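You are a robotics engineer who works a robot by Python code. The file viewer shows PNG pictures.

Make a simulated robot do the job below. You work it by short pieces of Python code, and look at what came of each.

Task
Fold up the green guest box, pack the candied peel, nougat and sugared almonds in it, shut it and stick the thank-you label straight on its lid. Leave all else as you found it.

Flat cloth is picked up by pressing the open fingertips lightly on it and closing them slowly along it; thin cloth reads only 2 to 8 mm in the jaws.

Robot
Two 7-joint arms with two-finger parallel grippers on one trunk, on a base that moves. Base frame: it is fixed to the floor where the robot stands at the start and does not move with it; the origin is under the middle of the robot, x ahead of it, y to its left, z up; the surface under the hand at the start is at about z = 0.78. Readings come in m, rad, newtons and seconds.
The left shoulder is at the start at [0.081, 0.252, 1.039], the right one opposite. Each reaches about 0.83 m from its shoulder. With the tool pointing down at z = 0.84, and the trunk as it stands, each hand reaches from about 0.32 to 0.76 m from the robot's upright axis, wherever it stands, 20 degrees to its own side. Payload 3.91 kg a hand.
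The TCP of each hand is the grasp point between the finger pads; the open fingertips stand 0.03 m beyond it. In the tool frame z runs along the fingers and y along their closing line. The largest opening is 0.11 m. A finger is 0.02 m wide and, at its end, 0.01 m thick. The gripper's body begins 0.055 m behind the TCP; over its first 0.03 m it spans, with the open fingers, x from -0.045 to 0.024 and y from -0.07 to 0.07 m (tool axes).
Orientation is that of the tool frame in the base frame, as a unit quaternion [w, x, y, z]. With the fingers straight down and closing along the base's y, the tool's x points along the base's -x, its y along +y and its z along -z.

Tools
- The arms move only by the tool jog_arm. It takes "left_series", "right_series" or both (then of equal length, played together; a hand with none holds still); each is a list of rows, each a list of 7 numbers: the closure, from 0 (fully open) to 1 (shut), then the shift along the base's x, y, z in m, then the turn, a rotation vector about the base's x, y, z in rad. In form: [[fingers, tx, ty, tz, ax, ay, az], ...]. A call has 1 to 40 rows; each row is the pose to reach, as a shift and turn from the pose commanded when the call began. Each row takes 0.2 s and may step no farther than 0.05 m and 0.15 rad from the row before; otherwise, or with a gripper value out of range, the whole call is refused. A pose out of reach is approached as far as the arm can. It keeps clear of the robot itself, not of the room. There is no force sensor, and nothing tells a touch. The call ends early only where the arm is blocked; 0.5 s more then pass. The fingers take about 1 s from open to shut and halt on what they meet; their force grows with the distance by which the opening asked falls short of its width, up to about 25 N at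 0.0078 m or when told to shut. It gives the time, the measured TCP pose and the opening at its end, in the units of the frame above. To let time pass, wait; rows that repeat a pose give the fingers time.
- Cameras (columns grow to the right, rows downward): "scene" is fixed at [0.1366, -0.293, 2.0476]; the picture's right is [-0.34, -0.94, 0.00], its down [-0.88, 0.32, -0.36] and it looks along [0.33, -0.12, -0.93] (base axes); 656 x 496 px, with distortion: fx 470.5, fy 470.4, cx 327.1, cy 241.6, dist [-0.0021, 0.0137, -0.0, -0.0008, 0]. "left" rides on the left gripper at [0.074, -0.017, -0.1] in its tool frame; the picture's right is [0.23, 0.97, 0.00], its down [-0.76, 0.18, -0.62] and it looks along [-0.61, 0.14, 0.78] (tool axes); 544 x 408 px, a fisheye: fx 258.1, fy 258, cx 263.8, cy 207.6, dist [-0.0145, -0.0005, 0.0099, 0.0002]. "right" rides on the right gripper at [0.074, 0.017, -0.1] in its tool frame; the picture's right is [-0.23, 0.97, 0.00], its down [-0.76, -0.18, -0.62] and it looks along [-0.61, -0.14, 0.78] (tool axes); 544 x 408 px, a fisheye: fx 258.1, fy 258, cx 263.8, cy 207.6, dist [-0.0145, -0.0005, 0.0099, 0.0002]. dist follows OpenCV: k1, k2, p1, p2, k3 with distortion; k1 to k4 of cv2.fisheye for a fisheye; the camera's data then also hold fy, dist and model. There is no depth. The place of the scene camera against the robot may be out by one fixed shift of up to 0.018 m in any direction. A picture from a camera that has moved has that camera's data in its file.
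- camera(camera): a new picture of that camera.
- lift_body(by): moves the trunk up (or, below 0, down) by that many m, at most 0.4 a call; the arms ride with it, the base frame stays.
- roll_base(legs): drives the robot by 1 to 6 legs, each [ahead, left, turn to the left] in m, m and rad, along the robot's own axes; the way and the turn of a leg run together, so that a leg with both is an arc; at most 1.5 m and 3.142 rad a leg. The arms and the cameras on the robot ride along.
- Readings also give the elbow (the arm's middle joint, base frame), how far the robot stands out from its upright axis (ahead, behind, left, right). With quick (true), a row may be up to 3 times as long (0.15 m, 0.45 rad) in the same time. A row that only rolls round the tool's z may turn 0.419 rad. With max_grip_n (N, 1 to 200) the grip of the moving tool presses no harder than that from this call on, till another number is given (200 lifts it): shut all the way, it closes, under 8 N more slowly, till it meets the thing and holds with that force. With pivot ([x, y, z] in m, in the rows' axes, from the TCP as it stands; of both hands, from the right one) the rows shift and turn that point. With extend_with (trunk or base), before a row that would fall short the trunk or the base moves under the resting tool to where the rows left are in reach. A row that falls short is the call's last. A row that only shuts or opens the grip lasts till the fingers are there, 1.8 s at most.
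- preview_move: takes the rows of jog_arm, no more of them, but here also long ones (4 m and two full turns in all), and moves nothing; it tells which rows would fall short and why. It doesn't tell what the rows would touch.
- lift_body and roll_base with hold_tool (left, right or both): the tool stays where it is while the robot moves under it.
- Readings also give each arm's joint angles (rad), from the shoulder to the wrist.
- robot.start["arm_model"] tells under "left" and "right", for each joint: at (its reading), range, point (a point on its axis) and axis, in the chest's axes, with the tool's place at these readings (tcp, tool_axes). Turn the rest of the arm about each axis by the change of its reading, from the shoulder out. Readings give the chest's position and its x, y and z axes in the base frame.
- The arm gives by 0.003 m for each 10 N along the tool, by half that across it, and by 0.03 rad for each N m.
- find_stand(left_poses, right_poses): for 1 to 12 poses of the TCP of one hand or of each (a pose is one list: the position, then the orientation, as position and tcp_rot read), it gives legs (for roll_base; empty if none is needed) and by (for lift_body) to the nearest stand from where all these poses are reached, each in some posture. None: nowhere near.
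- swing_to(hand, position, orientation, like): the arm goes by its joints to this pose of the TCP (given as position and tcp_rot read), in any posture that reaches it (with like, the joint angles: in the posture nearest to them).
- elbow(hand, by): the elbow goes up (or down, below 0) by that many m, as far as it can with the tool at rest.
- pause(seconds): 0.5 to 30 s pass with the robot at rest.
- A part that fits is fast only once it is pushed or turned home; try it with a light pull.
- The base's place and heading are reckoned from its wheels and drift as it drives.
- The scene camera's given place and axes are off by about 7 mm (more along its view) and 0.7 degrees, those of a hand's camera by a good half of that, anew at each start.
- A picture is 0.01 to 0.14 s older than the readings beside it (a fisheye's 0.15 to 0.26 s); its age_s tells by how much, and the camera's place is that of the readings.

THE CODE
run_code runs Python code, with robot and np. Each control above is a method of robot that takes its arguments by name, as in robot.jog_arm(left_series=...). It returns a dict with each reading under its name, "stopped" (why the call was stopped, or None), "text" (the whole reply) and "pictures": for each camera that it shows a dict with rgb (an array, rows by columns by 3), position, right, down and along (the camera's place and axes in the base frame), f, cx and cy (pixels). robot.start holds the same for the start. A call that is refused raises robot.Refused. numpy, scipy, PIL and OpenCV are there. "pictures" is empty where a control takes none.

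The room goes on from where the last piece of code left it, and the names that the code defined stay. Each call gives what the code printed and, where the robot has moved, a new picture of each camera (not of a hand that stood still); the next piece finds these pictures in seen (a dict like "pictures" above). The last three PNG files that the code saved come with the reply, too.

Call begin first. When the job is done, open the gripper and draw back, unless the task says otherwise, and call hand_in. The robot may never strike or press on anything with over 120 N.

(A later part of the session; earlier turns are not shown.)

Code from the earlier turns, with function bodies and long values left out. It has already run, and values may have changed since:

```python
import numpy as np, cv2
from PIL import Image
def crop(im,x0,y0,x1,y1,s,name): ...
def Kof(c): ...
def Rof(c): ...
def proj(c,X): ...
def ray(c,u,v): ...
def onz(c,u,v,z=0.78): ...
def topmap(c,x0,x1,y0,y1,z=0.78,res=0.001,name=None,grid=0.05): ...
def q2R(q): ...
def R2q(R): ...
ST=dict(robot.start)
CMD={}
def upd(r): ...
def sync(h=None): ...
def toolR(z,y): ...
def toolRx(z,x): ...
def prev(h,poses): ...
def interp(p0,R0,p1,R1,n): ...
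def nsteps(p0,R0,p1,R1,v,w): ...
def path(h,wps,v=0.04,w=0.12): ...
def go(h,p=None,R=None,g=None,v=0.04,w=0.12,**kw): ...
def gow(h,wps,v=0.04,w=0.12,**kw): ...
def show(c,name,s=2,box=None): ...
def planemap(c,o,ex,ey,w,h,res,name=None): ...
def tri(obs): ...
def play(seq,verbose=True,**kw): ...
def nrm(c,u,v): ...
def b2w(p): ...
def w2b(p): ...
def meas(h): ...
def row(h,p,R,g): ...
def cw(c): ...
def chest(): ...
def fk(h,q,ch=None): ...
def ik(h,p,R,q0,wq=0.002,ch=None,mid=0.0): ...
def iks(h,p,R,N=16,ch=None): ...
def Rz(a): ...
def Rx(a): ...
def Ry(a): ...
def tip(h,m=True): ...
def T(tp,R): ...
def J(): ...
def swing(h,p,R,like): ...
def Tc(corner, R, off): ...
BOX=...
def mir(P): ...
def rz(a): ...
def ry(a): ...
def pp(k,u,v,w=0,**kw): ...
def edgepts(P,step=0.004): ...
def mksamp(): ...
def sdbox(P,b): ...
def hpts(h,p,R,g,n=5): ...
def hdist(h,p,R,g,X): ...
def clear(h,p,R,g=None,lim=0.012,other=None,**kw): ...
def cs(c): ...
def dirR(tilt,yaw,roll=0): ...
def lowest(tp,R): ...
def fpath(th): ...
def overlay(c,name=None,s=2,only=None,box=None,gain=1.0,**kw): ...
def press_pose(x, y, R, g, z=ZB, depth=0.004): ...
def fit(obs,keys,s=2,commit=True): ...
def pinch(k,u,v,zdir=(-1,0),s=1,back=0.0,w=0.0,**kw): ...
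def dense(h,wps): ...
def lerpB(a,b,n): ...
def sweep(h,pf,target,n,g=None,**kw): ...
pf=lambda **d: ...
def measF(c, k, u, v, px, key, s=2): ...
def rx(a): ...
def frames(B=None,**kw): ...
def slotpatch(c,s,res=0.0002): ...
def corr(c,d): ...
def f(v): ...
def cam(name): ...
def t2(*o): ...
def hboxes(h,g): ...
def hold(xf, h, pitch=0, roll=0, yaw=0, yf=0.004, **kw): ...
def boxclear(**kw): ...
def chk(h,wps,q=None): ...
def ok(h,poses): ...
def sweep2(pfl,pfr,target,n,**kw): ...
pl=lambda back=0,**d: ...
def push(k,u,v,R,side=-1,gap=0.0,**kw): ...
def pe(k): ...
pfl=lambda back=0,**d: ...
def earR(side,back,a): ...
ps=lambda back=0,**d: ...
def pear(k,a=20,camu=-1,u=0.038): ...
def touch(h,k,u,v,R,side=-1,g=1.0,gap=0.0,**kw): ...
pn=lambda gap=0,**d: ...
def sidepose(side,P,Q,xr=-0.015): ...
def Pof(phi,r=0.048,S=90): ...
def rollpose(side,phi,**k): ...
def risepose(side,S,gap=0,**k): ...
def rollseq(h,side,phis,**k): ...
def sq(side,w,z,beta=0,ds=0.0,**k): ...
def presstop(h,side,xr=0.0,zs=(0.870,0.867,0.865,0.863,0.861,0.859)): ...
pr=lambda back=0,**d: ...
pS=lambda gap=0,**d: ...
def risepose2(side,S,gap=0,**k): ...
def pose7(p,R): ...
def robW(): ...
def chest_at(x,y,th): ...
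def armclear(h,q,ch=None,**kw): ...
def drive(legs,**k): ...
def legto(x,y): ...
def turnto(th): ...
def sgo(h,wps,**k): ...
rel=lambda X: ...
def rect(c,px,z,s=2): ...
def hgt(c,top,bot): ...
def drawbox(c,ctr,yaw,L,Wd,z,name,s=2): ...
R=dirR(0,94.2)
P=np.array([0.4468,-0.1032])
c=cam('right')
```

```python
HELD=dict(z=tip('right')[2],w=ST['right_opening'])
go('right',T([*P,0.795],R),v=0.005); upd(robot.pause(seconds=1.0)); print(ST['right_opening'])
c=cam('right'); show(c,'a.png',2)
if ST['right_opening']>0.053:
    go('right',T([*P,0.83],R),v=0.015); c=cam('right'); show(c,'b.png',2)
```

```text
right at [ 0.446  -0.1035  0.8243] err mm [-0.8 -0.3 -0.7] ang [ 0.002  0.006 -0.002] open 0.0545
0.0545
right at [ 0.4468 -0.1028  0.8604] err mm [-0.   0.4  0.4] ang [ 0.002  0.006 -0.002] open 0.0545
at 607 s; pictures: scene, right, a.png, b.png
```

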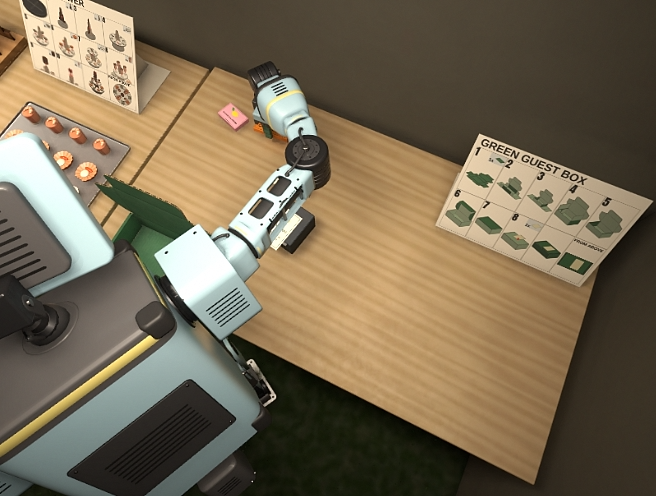

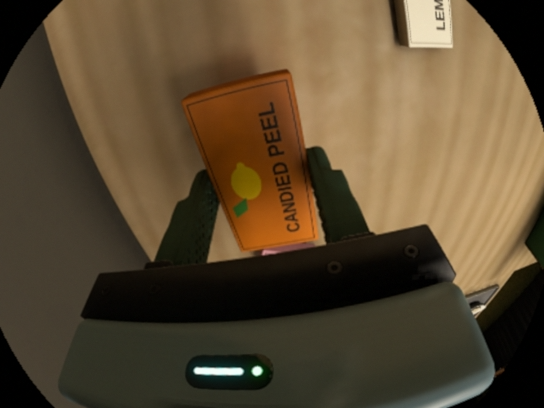

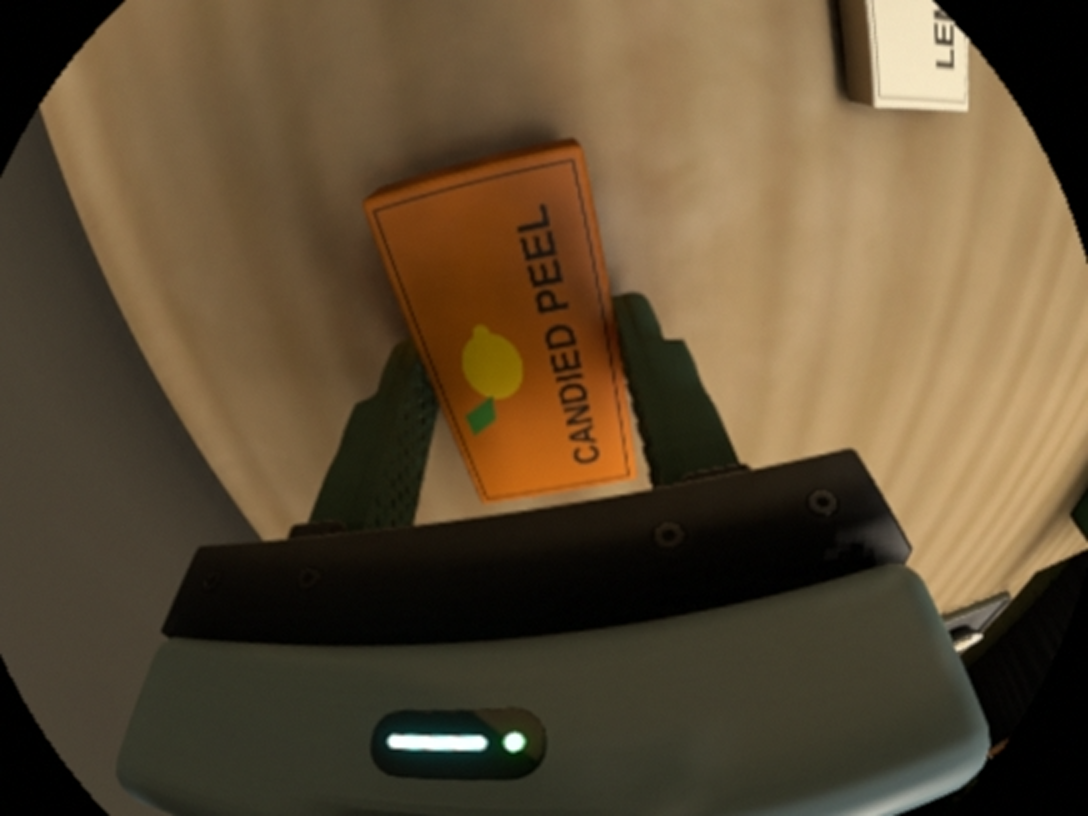

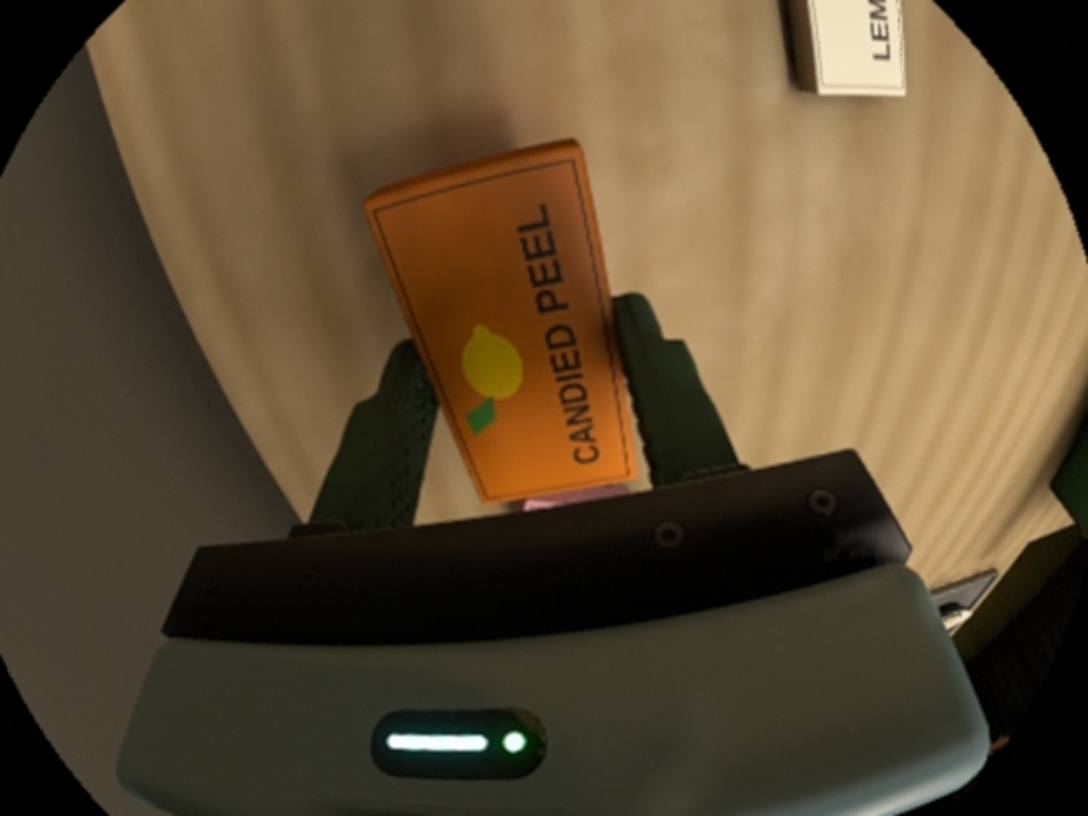

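```python
def to_box():
    sgo('right',[(CMD['right'][0]*[1,1,0]+[0,0,0.95],None),([0.25,-0.41,1.0],dirR(0,90))],v=0.03)
    drive([legto(-0.544,-0.235)]); drive([turnto(0)]); drive([legto(-0.544,-0.018)])
    print('opening',ST['right_opening'])
def look_box():
    sgo('left',[([-0.16,0.15,0.99],dirR(5,-25),0.0),([-0.10,0.05,0.98],dirR(8,-10))],v=0.04)
    c=cam('left'); overlay(c,'l.png',s=2); return c
to_box(); cl=look_box()
```

```text
right at [ 0.2483 -0.408   1.0012] err mm [-1.7  2.   1.2] ang [-0.003 -0.001 -0.   ] open 0.0545
robot [-0.541 -0.23  64.744] L [-0.7908  0.2649  0.9805] R [ 0.0428 -0.4086  0.9997]
robot [-0.537 -0.233 -0.516] L [-0.1931  0.2035  0.9803] R [-0.4592 -0.8357  1.0001]
robot [-0.544 -0.024 -0.688] L [-0.1967  0.4168  0.98  ] R [-0.4635 -0.6226  1.0001]
opening 0.0545
left at [-0.1019  0.0471  0.9799] err mm [-1.9 -2.9 -0.1] ang [ 0.002 -0.    -0.001] open 0.1095
at 621 s; pictures: scene, right, left, l.png
```

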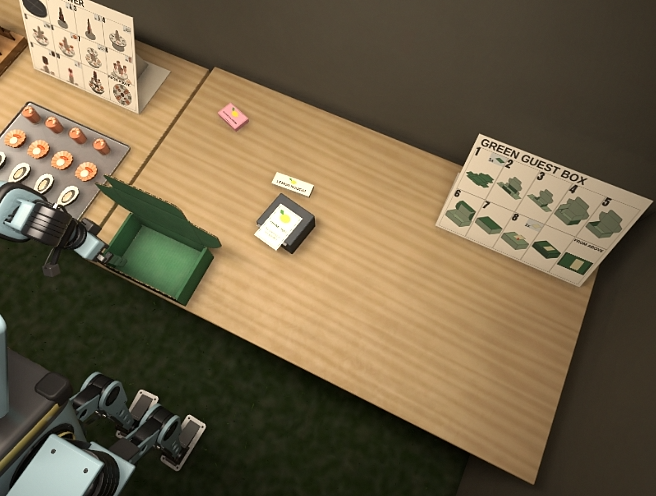

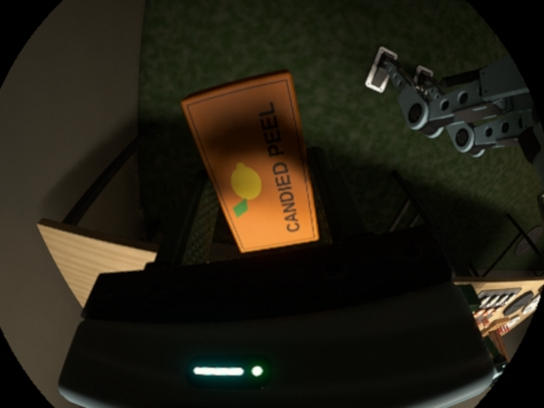

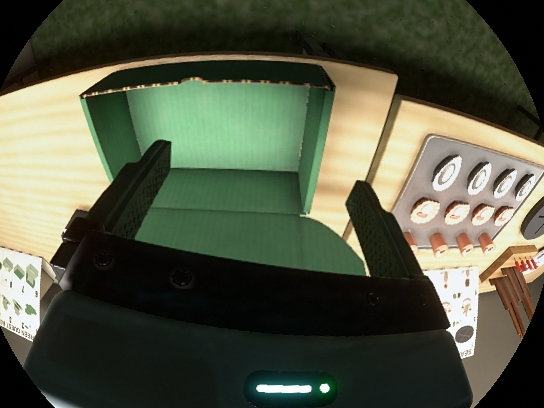

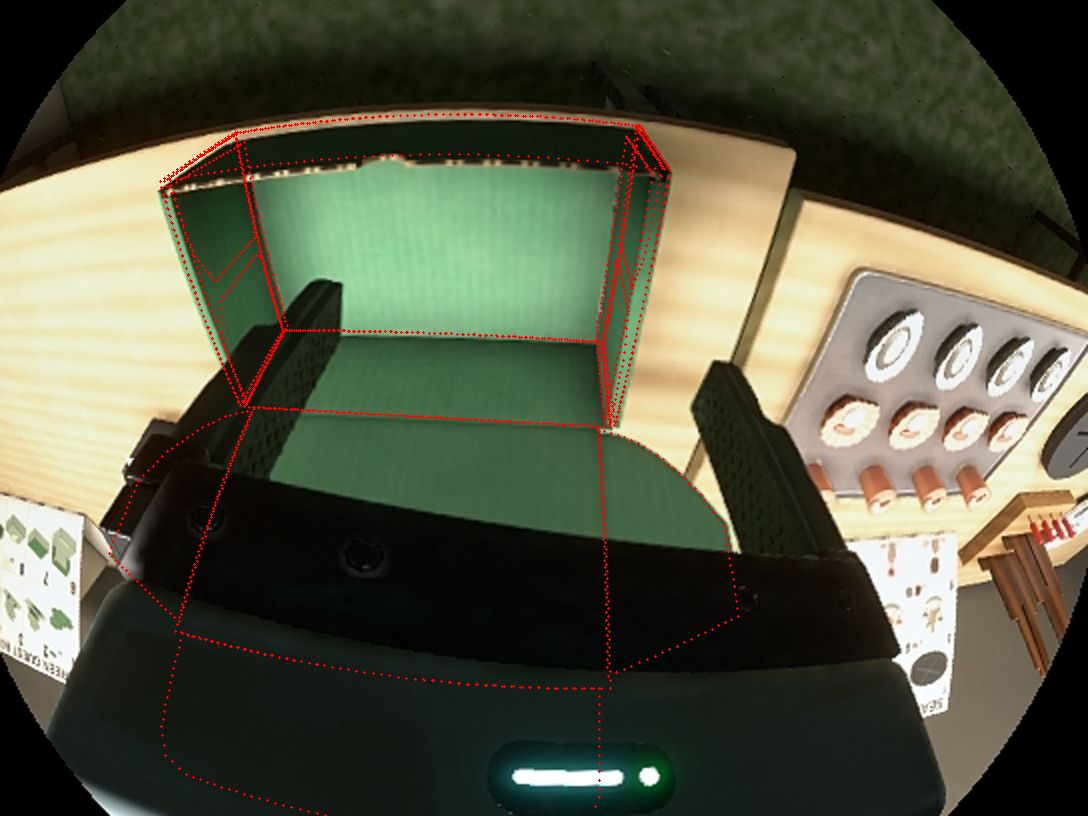

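```python
fit([(cl,'base',(-0.078,-0.1214,0.0814),(160,190)),(cl,'base',(-0.078,0.1214,0.0814),(671,177)),(cl,'base',(0.078,0.1214,0.0814),(620,428)),(cl,'base',(0.076,0.1116,0.0014),(596,342))],['x','y','yaw'])
sgo('left',[([-0.16,0.2,1.0],dirR(3,-25)),([-0.20,0.42,0.98],dirR(0,-40))],v=0.05)
def above(xr,yr,z,tilt=0):
    R=Rz(BOX['yaw'])*dirR(tilt,0); c=pp('base',xr,yr,0); return T([c[0],c[1],z],R),R
wp=[([-0.28,-0.52,0.98],dirR(0,20)),([-0.14,-0.28,0.95],dirR(0,10)),([-0.09,-0.10,0.94],dirR(0,0)),above(0.0,0.04,0.90)]
for p,R in wp: print(clear('right',p,R,lim=0.03))
sgo('right',wp,v=0.035)
c=cam('right'); overlay(c,'a.png',s=2,gain=1.5); print(armclear('right',ST['right_joint angles']),ST['right_joint angles'])
```

```text
{'x': -0.0442, 'y': -0.016, 'yaw': 0.6455} res px [-0.6  0.5  1.  -0.9 -0.2  0.8 -0.5  0.5]
left at [-0.2014  0.4174  0.9799] err mm [-1.4 -2.6 -0.1] ang [-0.004 -0.    -0.002] open 0.1095
{}
{}
{}
{}
right at [-0.0455  0.0219  0.9282] err mm [-0.8 -2.1 -1.8] ang [ 0.003 -0.007  0.   ] open 0.0545
[0.181, 0.047, 0.047] [1.874, 0.058, -1.401, 1.4, 1.375, -1.693, 1.295]
at 629 s; pictures: scene, right, left, a.png
```

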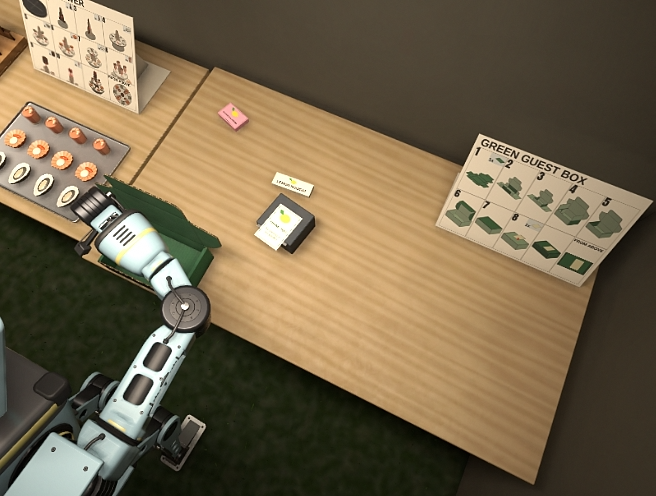

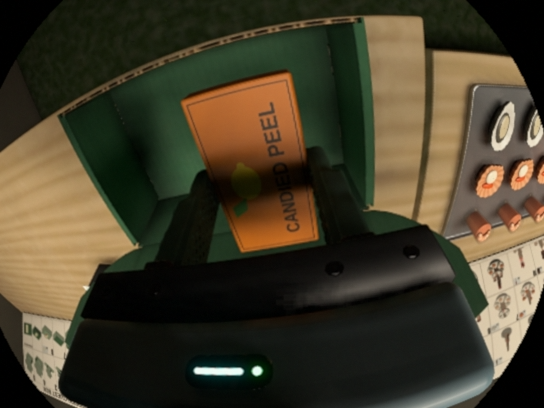

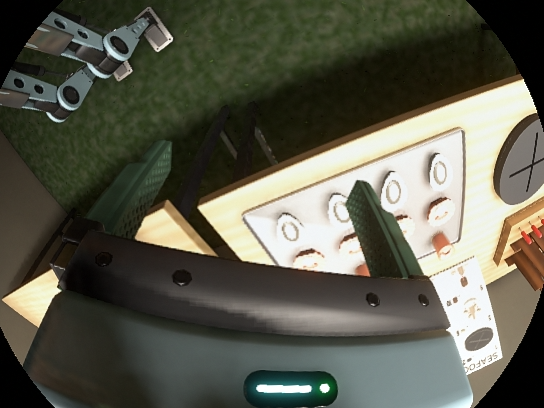

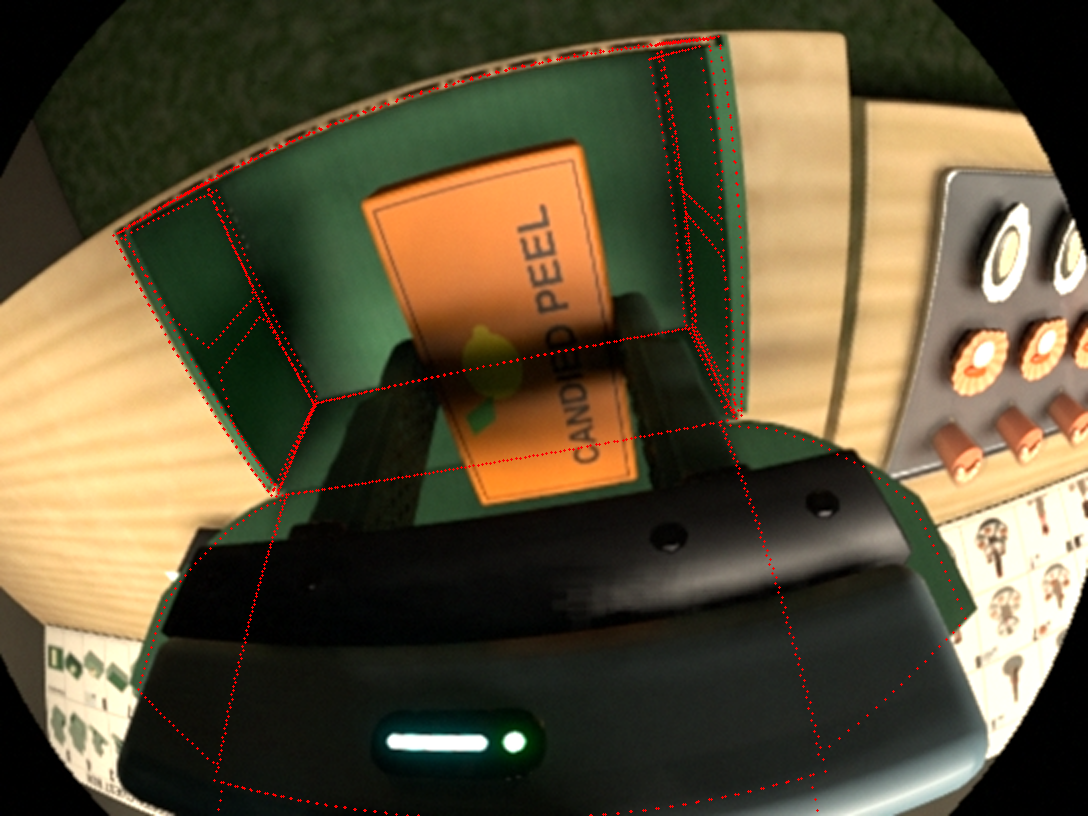

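```python
def place(xr,yr,tilt=0):
    w=HELD['w']; z=HELD['z']+0.0032
    p,R=above(xr,yr,z,tilt); print(clear('right',p,R,1-(w+0.005)/0.11,lim=0.012))
    sgo('right',[above(xr,yr,0.89,tilt)],v=0.02)
    gow('right',[above(xr,yr,z+0.01,tilt)],v=0.02)
    e=meas('right')[0]-CMD['right'][0]
    go('right',p-e*[1,1,0],R,v=0.004); print(tip('right'))
    play({'right':[(*CMD['right'],1-(w-0.001)/0.11)]*2})
    play({'right':[(*CMD['right'],1-(w+0.005)/0.11)]*3})
    c=cam('right'); overlay(c,'a.png',s=2,gain=1.5)
    go('right',CMD['right'][0]+[0,0,0.025],v=0.012); go('right',CMD['right'][0]+[-0.015,-yr*0.5,0.09],v=0.03)
    c=cam('right'); overlay(c,'b.png',s=2,gain=1.5); return c
c=place(0.005,0.063)
```

```text
{'base': (4.9, 'tip+'), 'FL': (10.0, 'root+'), 'KL': (10.0, 'root+'), 'SL': (9.9, 'body'), 'RL': (4.2, 'car+'), 'IL': (4.2, 'car+'), 'table': 7.5}
right at [-0.0404  0.0441  0.919 ] err mm [-0.5 -2.9 -1. ] ang [ 0.002 -0.006  0.   ] open 0.0545
right at [-0.0413  0.044   0.8271] err mm [-1.4 -3.  -0.4] ang [ 0.004 -0.005  0.   ] open 0.0545
right at [-0.0387  0.0481  0.817 ] err mm [-0.2 -2.  -0.5] ang [ 0.003 -0.001  0.002] open 0.0545
[-0.0387  0.0481  0.787 ]
right at [-0.0389  0.0481  0.8169] err mm [-0.3 -2.  -0.6] ang [ 0.003 -0.001  0.002] open 0.0547
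right at [-0.0389  0.0481  0.8169] err mm [-0.3 -2.  -0.6] ang [ 0.003 -0.001  0.002] open 0.0598
right at [-0.0393  0.0483  0.8431] err mm [-0.7 -1.7  0.6] ang [ 0.003 -0.003  0.   ] open 0.0598
right at [-0.0538  0.0167  0.9323] err mm [-0.2 -1.9 -0.2] ang [ 0.005 -0.002  0.   ] open 0.0598
at 636 s; pictures: scene, right, a.png, b.png
```

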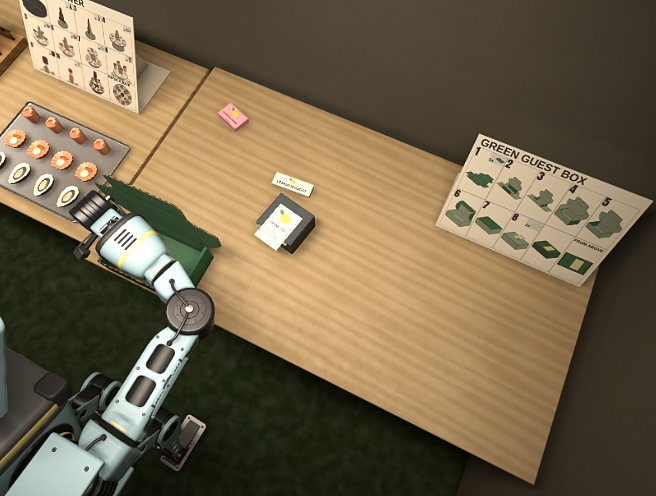

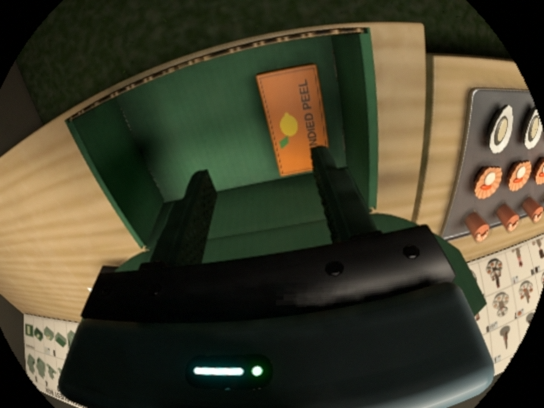

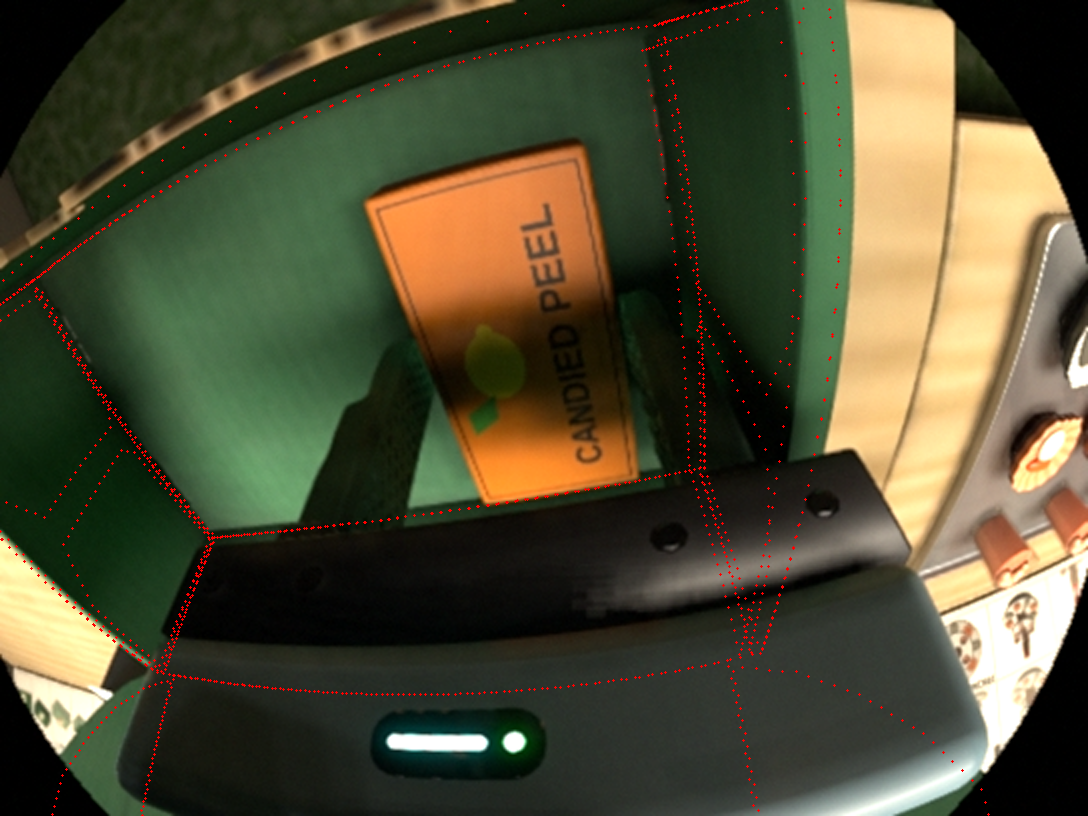

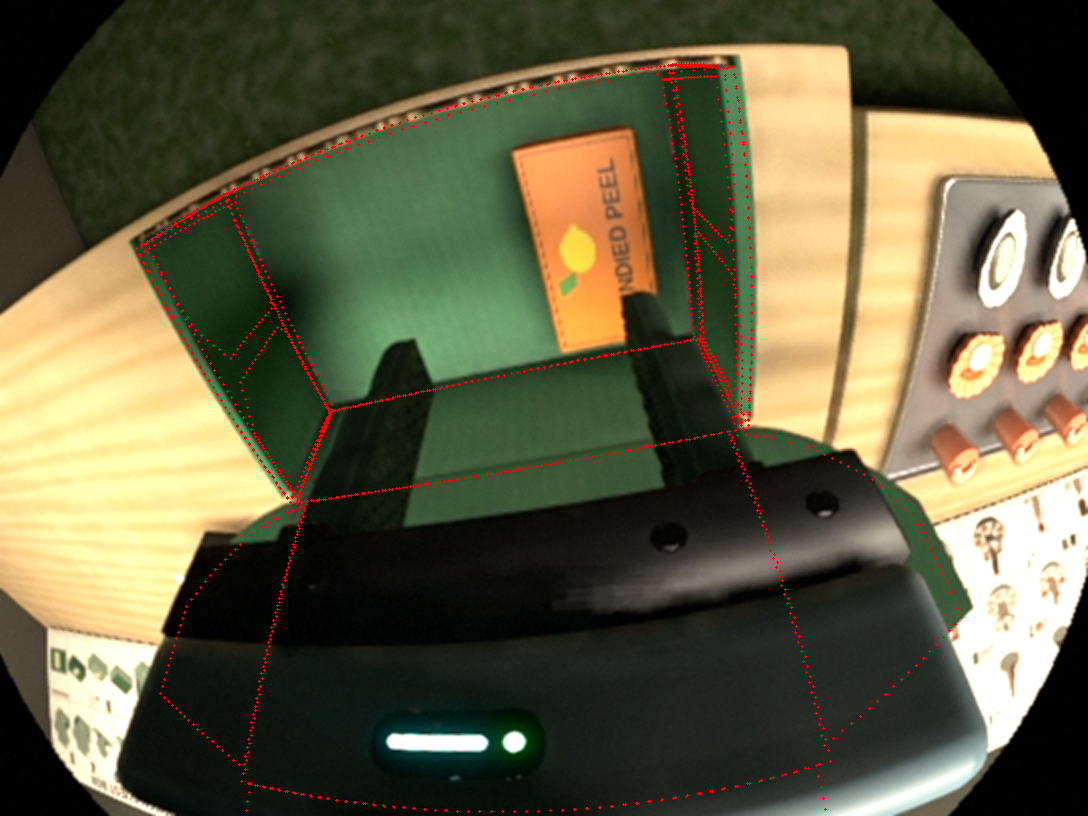

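```python
def to_sweets():
    sgo('right',[([-0.10,-0.10,0.96],dirR(0,0),1-0.07/0.11),([-0.15,-0.3,0.98],dirR(0,10)),([-0.27,-0.52,1.0],dirR(0,20)),([-0.42,-0.60,1.0],dirR(0,25))],v=0.05)
    drive([legto(-0.544,-0.235),turnto(65)]); drive([legto(-0.42,-0.235)]); drive([legto(-0.335,-0.235)])
to_sweets()
P=np.array([0.3212,-0.2298]); R=dirR(0,94.2)
sgo('right',[(T([0.33,-0.27,0.93],R),R),(T([0.325,-0.24,0.88],R),R)],v=0.04)
c=cam('right'); drawbox(c,P,94.2,0.12,0.039,0.796,'a.png')
```

```text
right at [-0.4205 -0.6029  0.9969] err mm [-0.5 -2.9 -3.1] ang [ 0.004  0.001 -0.   ] open 0.07
robot [-0.542 -0.228 65.661] L [-0.8057  0.2659  0.9795] R [ 0.0374 -0.3479  0.9991]
robot [-0.427 -0.236 65.661] L [-0.6863  0.2586  0.981 ] R [ 0.1575 -0.3554  0.9975]
robot [-0.337 -0.237 65.546] L [-0.5951  0.2589  0.9799] R [ 0.2487 -0.3549  0.9983]
right at [ 0.3237 -0.2401  0.9091] err mm [-1.3 -0.1 -0.9] ang [ 0.003  0.003 -0.002] open 0.07
at 651 s; pictures: scene, right, left, a.png
```

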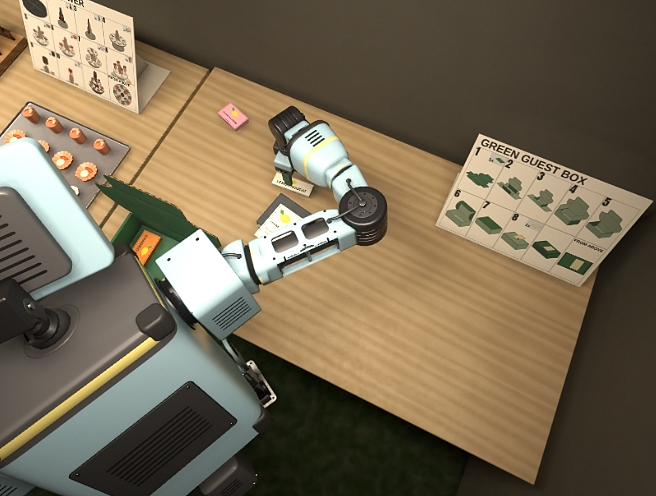

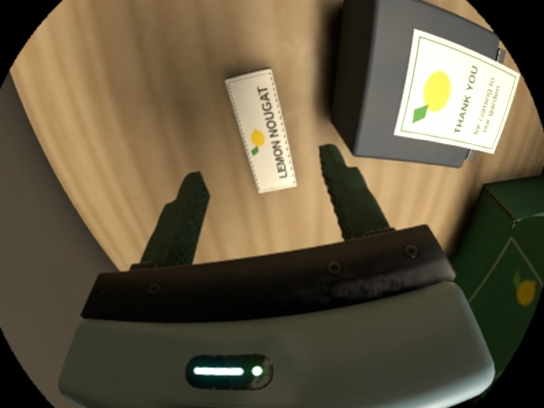

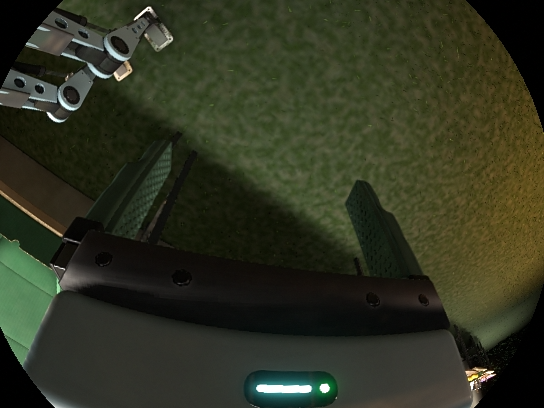

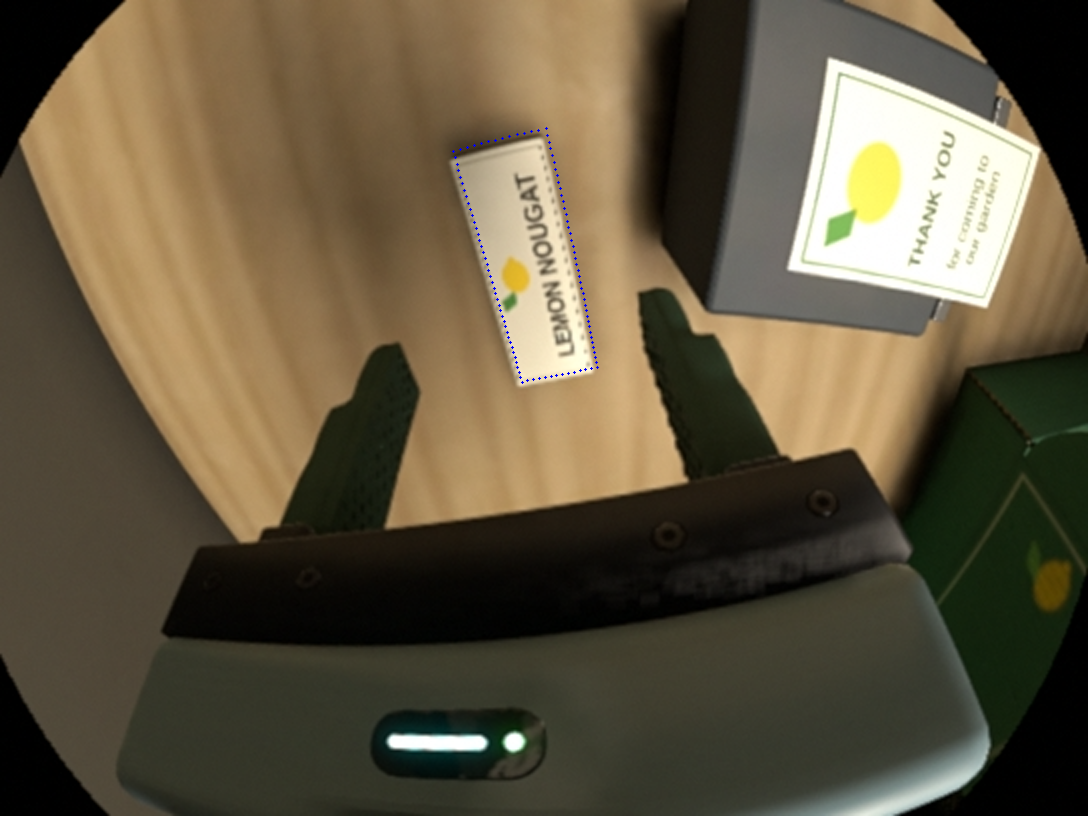

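```python
ctr,yw=rect(c,[(449,160),(543,137),(597,371),(519,387)],0.795)
print('disp rear-left foot',onz(c,665/2,238/2,0.78),'height',hgt(c,(710,310),(665,238)))
print('disp top corners',[np.round(onz(c,u/2,v/2,0.852),3) for u,v in((710,310),(920,335),(995,70))])
print('label',[np.round(onz(c,u/2,v/2,0.853),3) for u,v in((829,57),(1041,148),(987,307),(788,269))])
P=ctr[:2]; R=dirR(0,yw)
sgo('right',[(T([*P,0.84],R),R,1-0.06/0.11),(T([*P,0.81],R),R)],v=0.02)
c=cam('right'); drawbox(c,P,yw,0.12,0.039,0.795,'a.png')
```

```text
centre [ 0.3228 -0.2262  0.795 ] sides [0.0399 0.1193 0.041  0.12  ] dir of side 1 94.6
disp rear-left foot [ 0.2569 -0.2299  0.78  ] height 0.07487327155922685
disp top corners [array([ 0.257, -0.228,  0.852]), array([ 0.153, -0.208,  0.852]), array([ 0.133, -0.324,  0.852])]
label [array([ 0.213, -0.318,  0.853]), array([ 0.099, -0.297,  0.853]), array([ 0.113, -0.221,  0.853]), array([ 0.227, -0.242,  0.853])]
right at [ 0.3208 -0.2271  0.8397] err mm [-2.  -0.9 -0.3] ang [0.004 0.001 0.001] open 0.0597
at 652 s; pictures: scene, right, a.png
```

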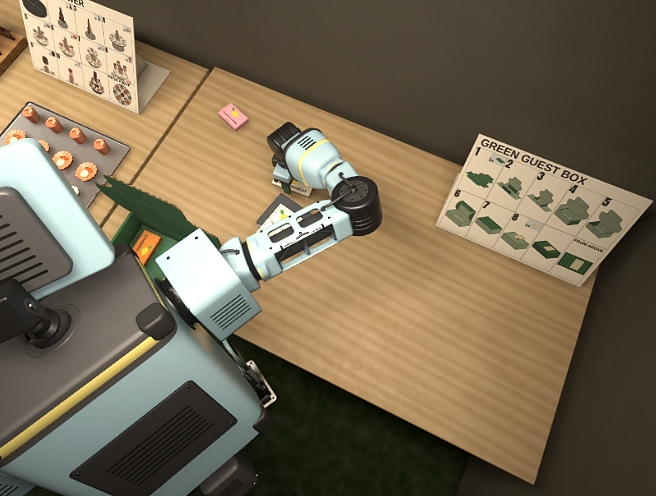

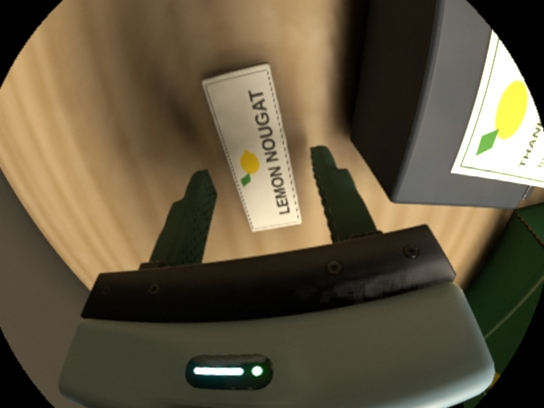

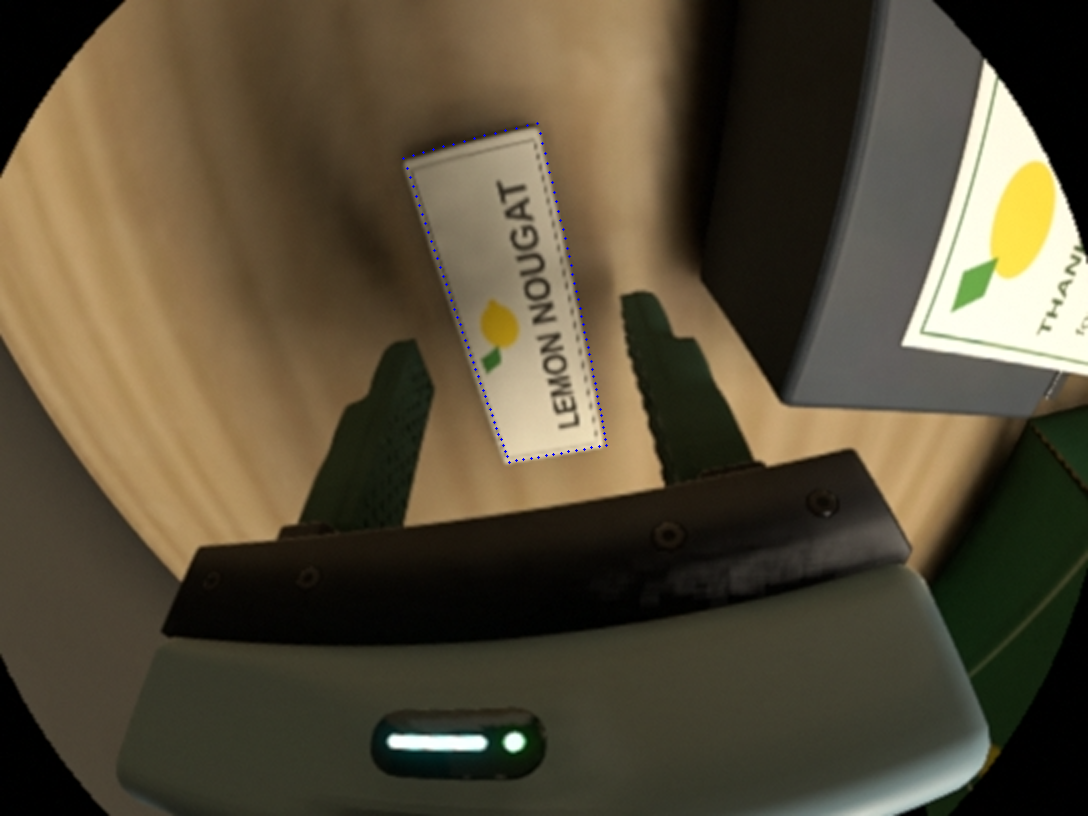

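```python
def grab(P,R,w0,z=0.784):
    e=meas('right')[0]-CMD['right'][0]; e[2]=0
    go('right',T([*P,z],R)-e,R,v=0.012)
    play({'right':[(*CMD['right'],1-(w0+0.005)/0.11)]*3}); play({'right':[(*CMD['right'],1-(w0-0.003)/0.11)]*3})
    w=ST['right_opening']; play({'right':[(*CMD['right'],1-(w-0.0068)/0.11)]*3})
    HELD.update(z=tip('right')[2],w=ST['right_opening']); print(HELD)
    c=cam('right'); show(c,'a.png',2)
    go('right',CMD['right'][0]+[0,0,0.012],v=0.005); upd(robot.pause(seconds=0.6))
    if ST['right_opening']>HELD['w']-0.001:
        go('right',CMD['right'][0]+[0,0,0.04],v=0.015)
    c=cam('right'); show(c,'b.png',2)
grab(P,R,0.039)
```

```text
right at [ 0.3242 -0.2261  0.8138] err mm [-0.6 -0.8 -0.2] ang [0.003 0.003 0.001] open 0.0597
right at [ 0.3241 -0.2262  0.8139] err mm [-0.7 -0.9 -0.1] ang [ 0.001  0.002 -0.001] open 0.044
right at [ 0.324  -0.2262  0.8139] err mm [-0.8 -0.9 -0.1] ang [0.003 0.001 0.001] open 0.0395
right at [ 0.324  -0.2262  0.8139] err mm [-0.8 -0.9 -0.1] ang [0.003 0.001 0.001] open 0.0393
{'z': np.float64(0.7839001200184827), 'w': 0.0393}
right at [ 0.3248 -0.2258  0.8253] err mm [-0.  -0.5 -0.7] ang [0.003 0.001 0.001] open 0.0393
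right at [ 0.3245 -0.2259  0.8653] err mm [-0.3 -0.6 -0.7] ang [0.003 0.001 0.001] open 0.0393
at 658 s; pictures: scene, right, a.png, b.png
```

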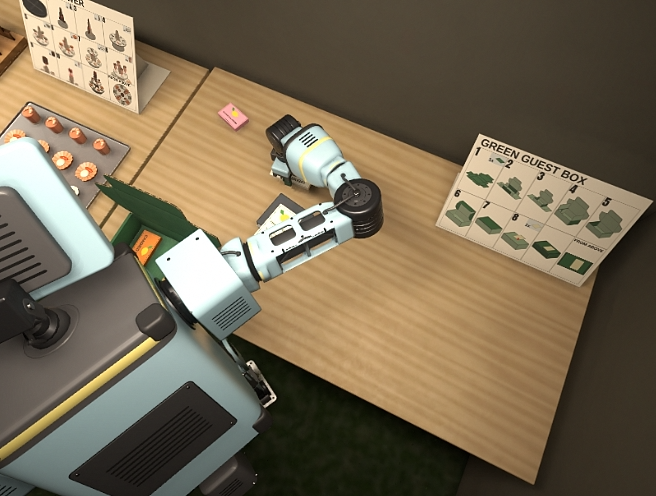

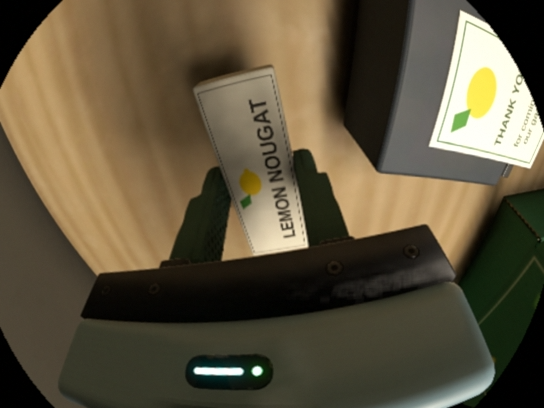

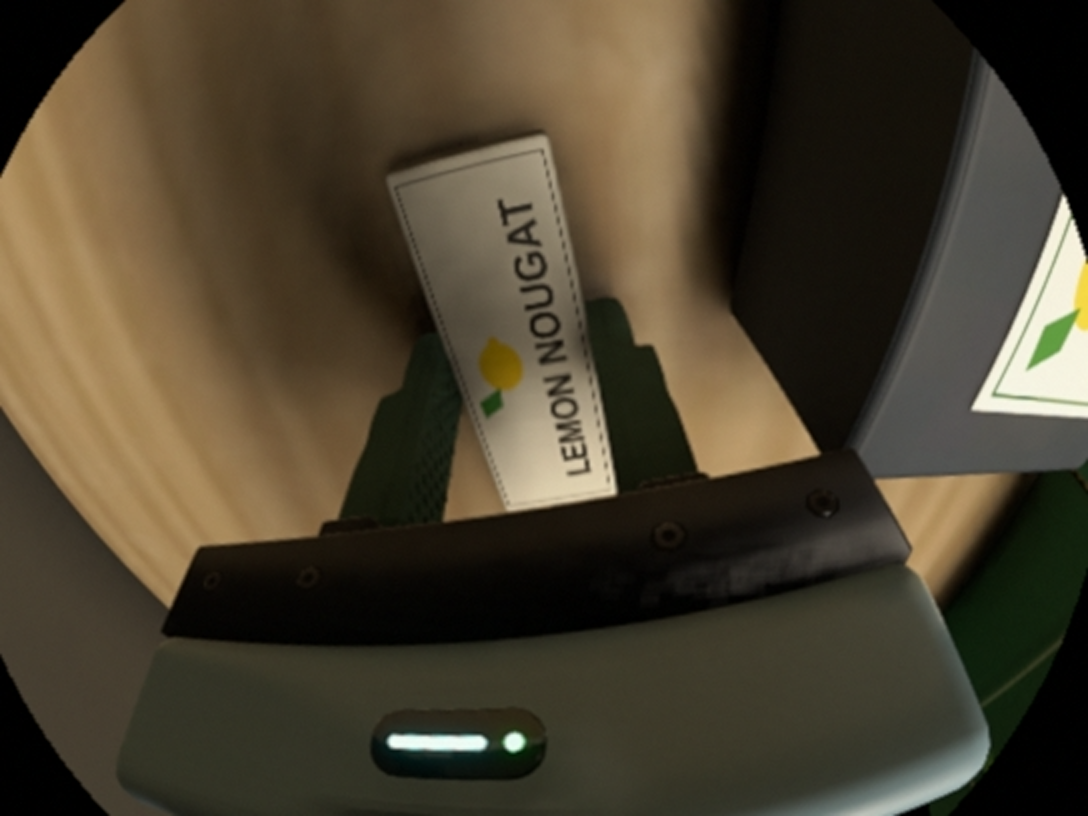

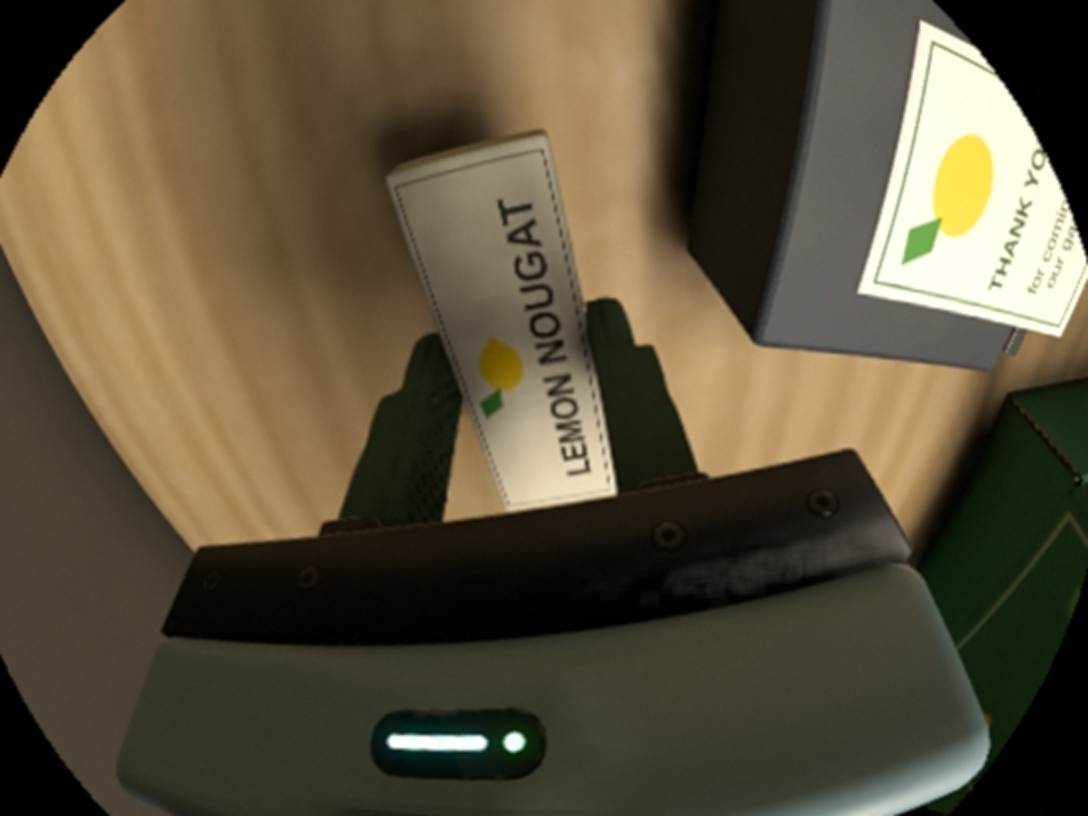

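```python
to_box(); cl=look_box()
```

```text
right at [ 0.2502 -0.4118  1.0007] err mm [ 0.2 -1.8  0.7] ang [ 0.006 -0.002  0.002] open 0.0393
robot [-0.54  -0.229 65.661] L [-0.8031  0.2624  0.9792] R [ 0.041  -0.4088  1.0026]
robot [-0.544 -0.232 -0.458] L [-0.1958  0.2079  0.9793] R [-0.4671 -0.8371  1.0001]
robot [-0.542 -0.02  -0.401] L [-0.1954  0.4196  0.9787] R [-0.4647 -0.6231  1.002 ]
opening 0.0393
left at [-0.1004  0.0504  0.9806] err mm [-0.4  0.4  0.6] ang [ 0.003 -0.004  0.006] open 0.1095
at 671 s; pictures: scene, right, left, l.png
```

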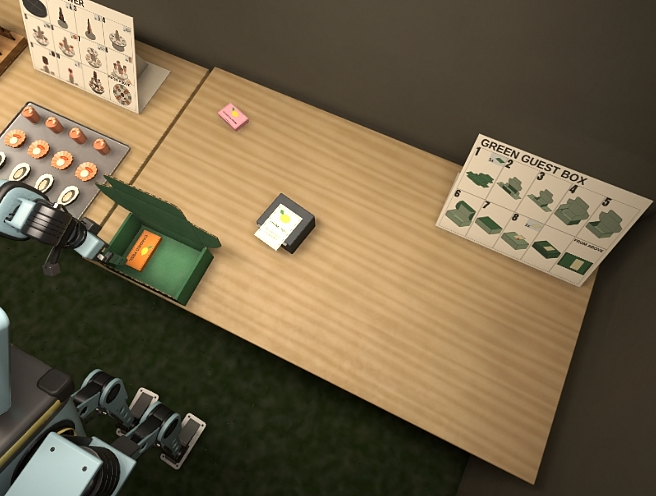

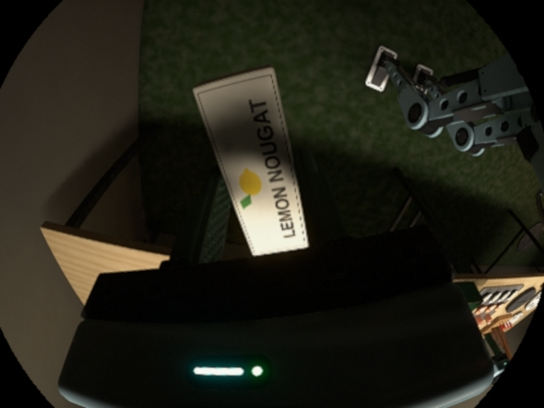

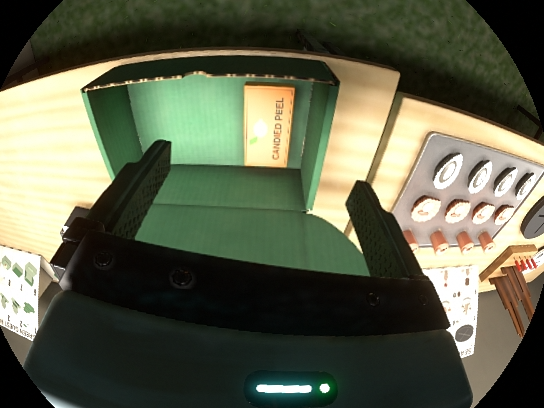

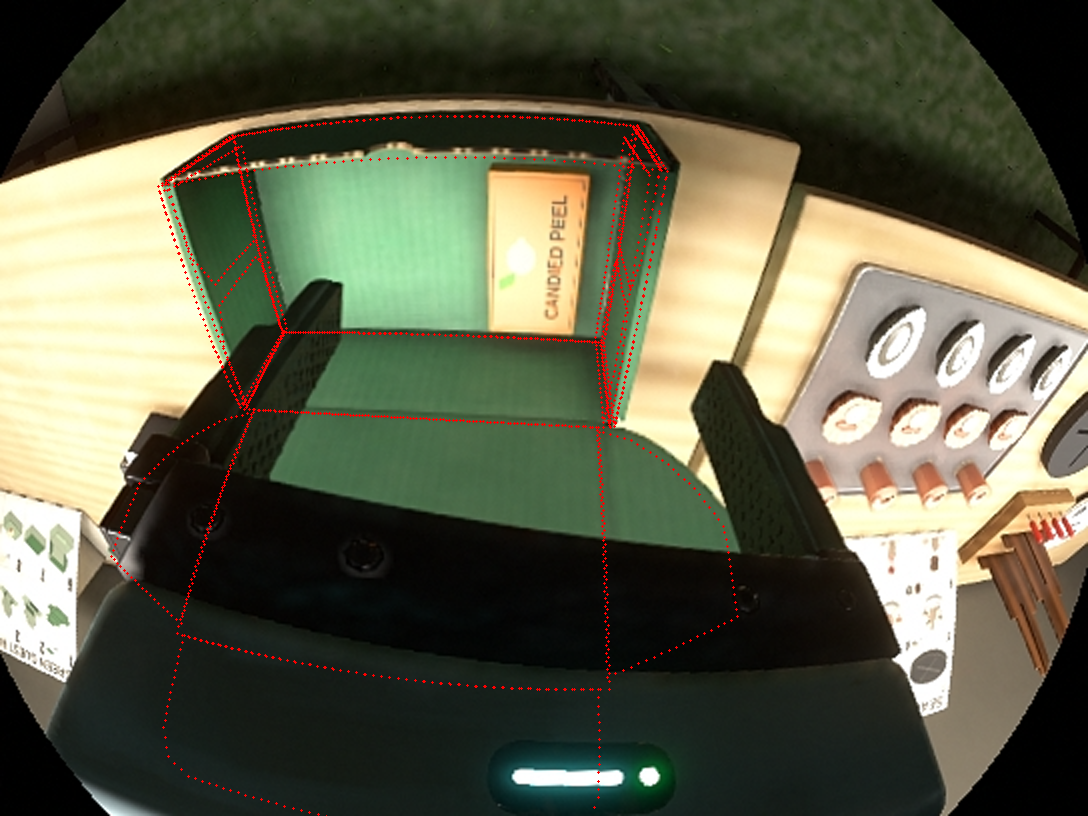

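```python
fit([(cl,'base',(-0.078,-0.1214,0.0814),(163,180)),(cl,'base',(-0.078,0.1214,0.0814),(680,165)),(cl,'base',(0.078,0.1214,0.0814),(626,421)),(cl,'base',(0.076,0.1116,0.0014),(602,337))],['x','y','yaw'])
def inbox(c,px,z):
    o,Rk=frames()['base']; return [np.round(Rk.T@(onz(c,(u+.5)/2-.5,(v+.5)/2-.5,z)-o),4)[:2] for u,v in px]
print(inbox(cl,[(489,170),(590,175),(574,335),(492,332)],0.798))
sgo('left',[([-0.16,0.2,1.0],dirR(3,-25)),([-0.20,0.42,0.98],dirR(0,-40))],v=0.05)
wp=[([-0.28,-0.52,0.98],dirR(0,20)),([-0.14,-0.28,0.95],dirR(0,10)),([-0.09,-0.10,0.94],dirR(0,0)),above(0.003,0.0,0.90)]
sgo('right',wp,v=0.035)
c=cam('right'); overlay(c,'a.png',s=2,gain=1.5)
```

```text
{'x': -0.0478, 'y': -0.011, 'yaw': 1.0292} res px [-1.9  0.6  1.4 -0.4  0.4  1.3 -0.6 -0.1]
[array([-0.0463,  0.0362]), array([-0.0462,  0.0905]), array([0.0644, 0.0912]), array([0.065 , 0.0374])]
left at [-0.2     0.4211  0.9809] err mm [0.  1.1 0.9] ang [0.004 0.002 0.002] open 0.1095
right at [-0.0452 -0.0123  0.9285] err mm [-0.4 -1.4 -1.5] ang [ 0.001 -0.008 -0.   ] open 0.0393
at 680 s; pictures: scene, right, left, a.png
```

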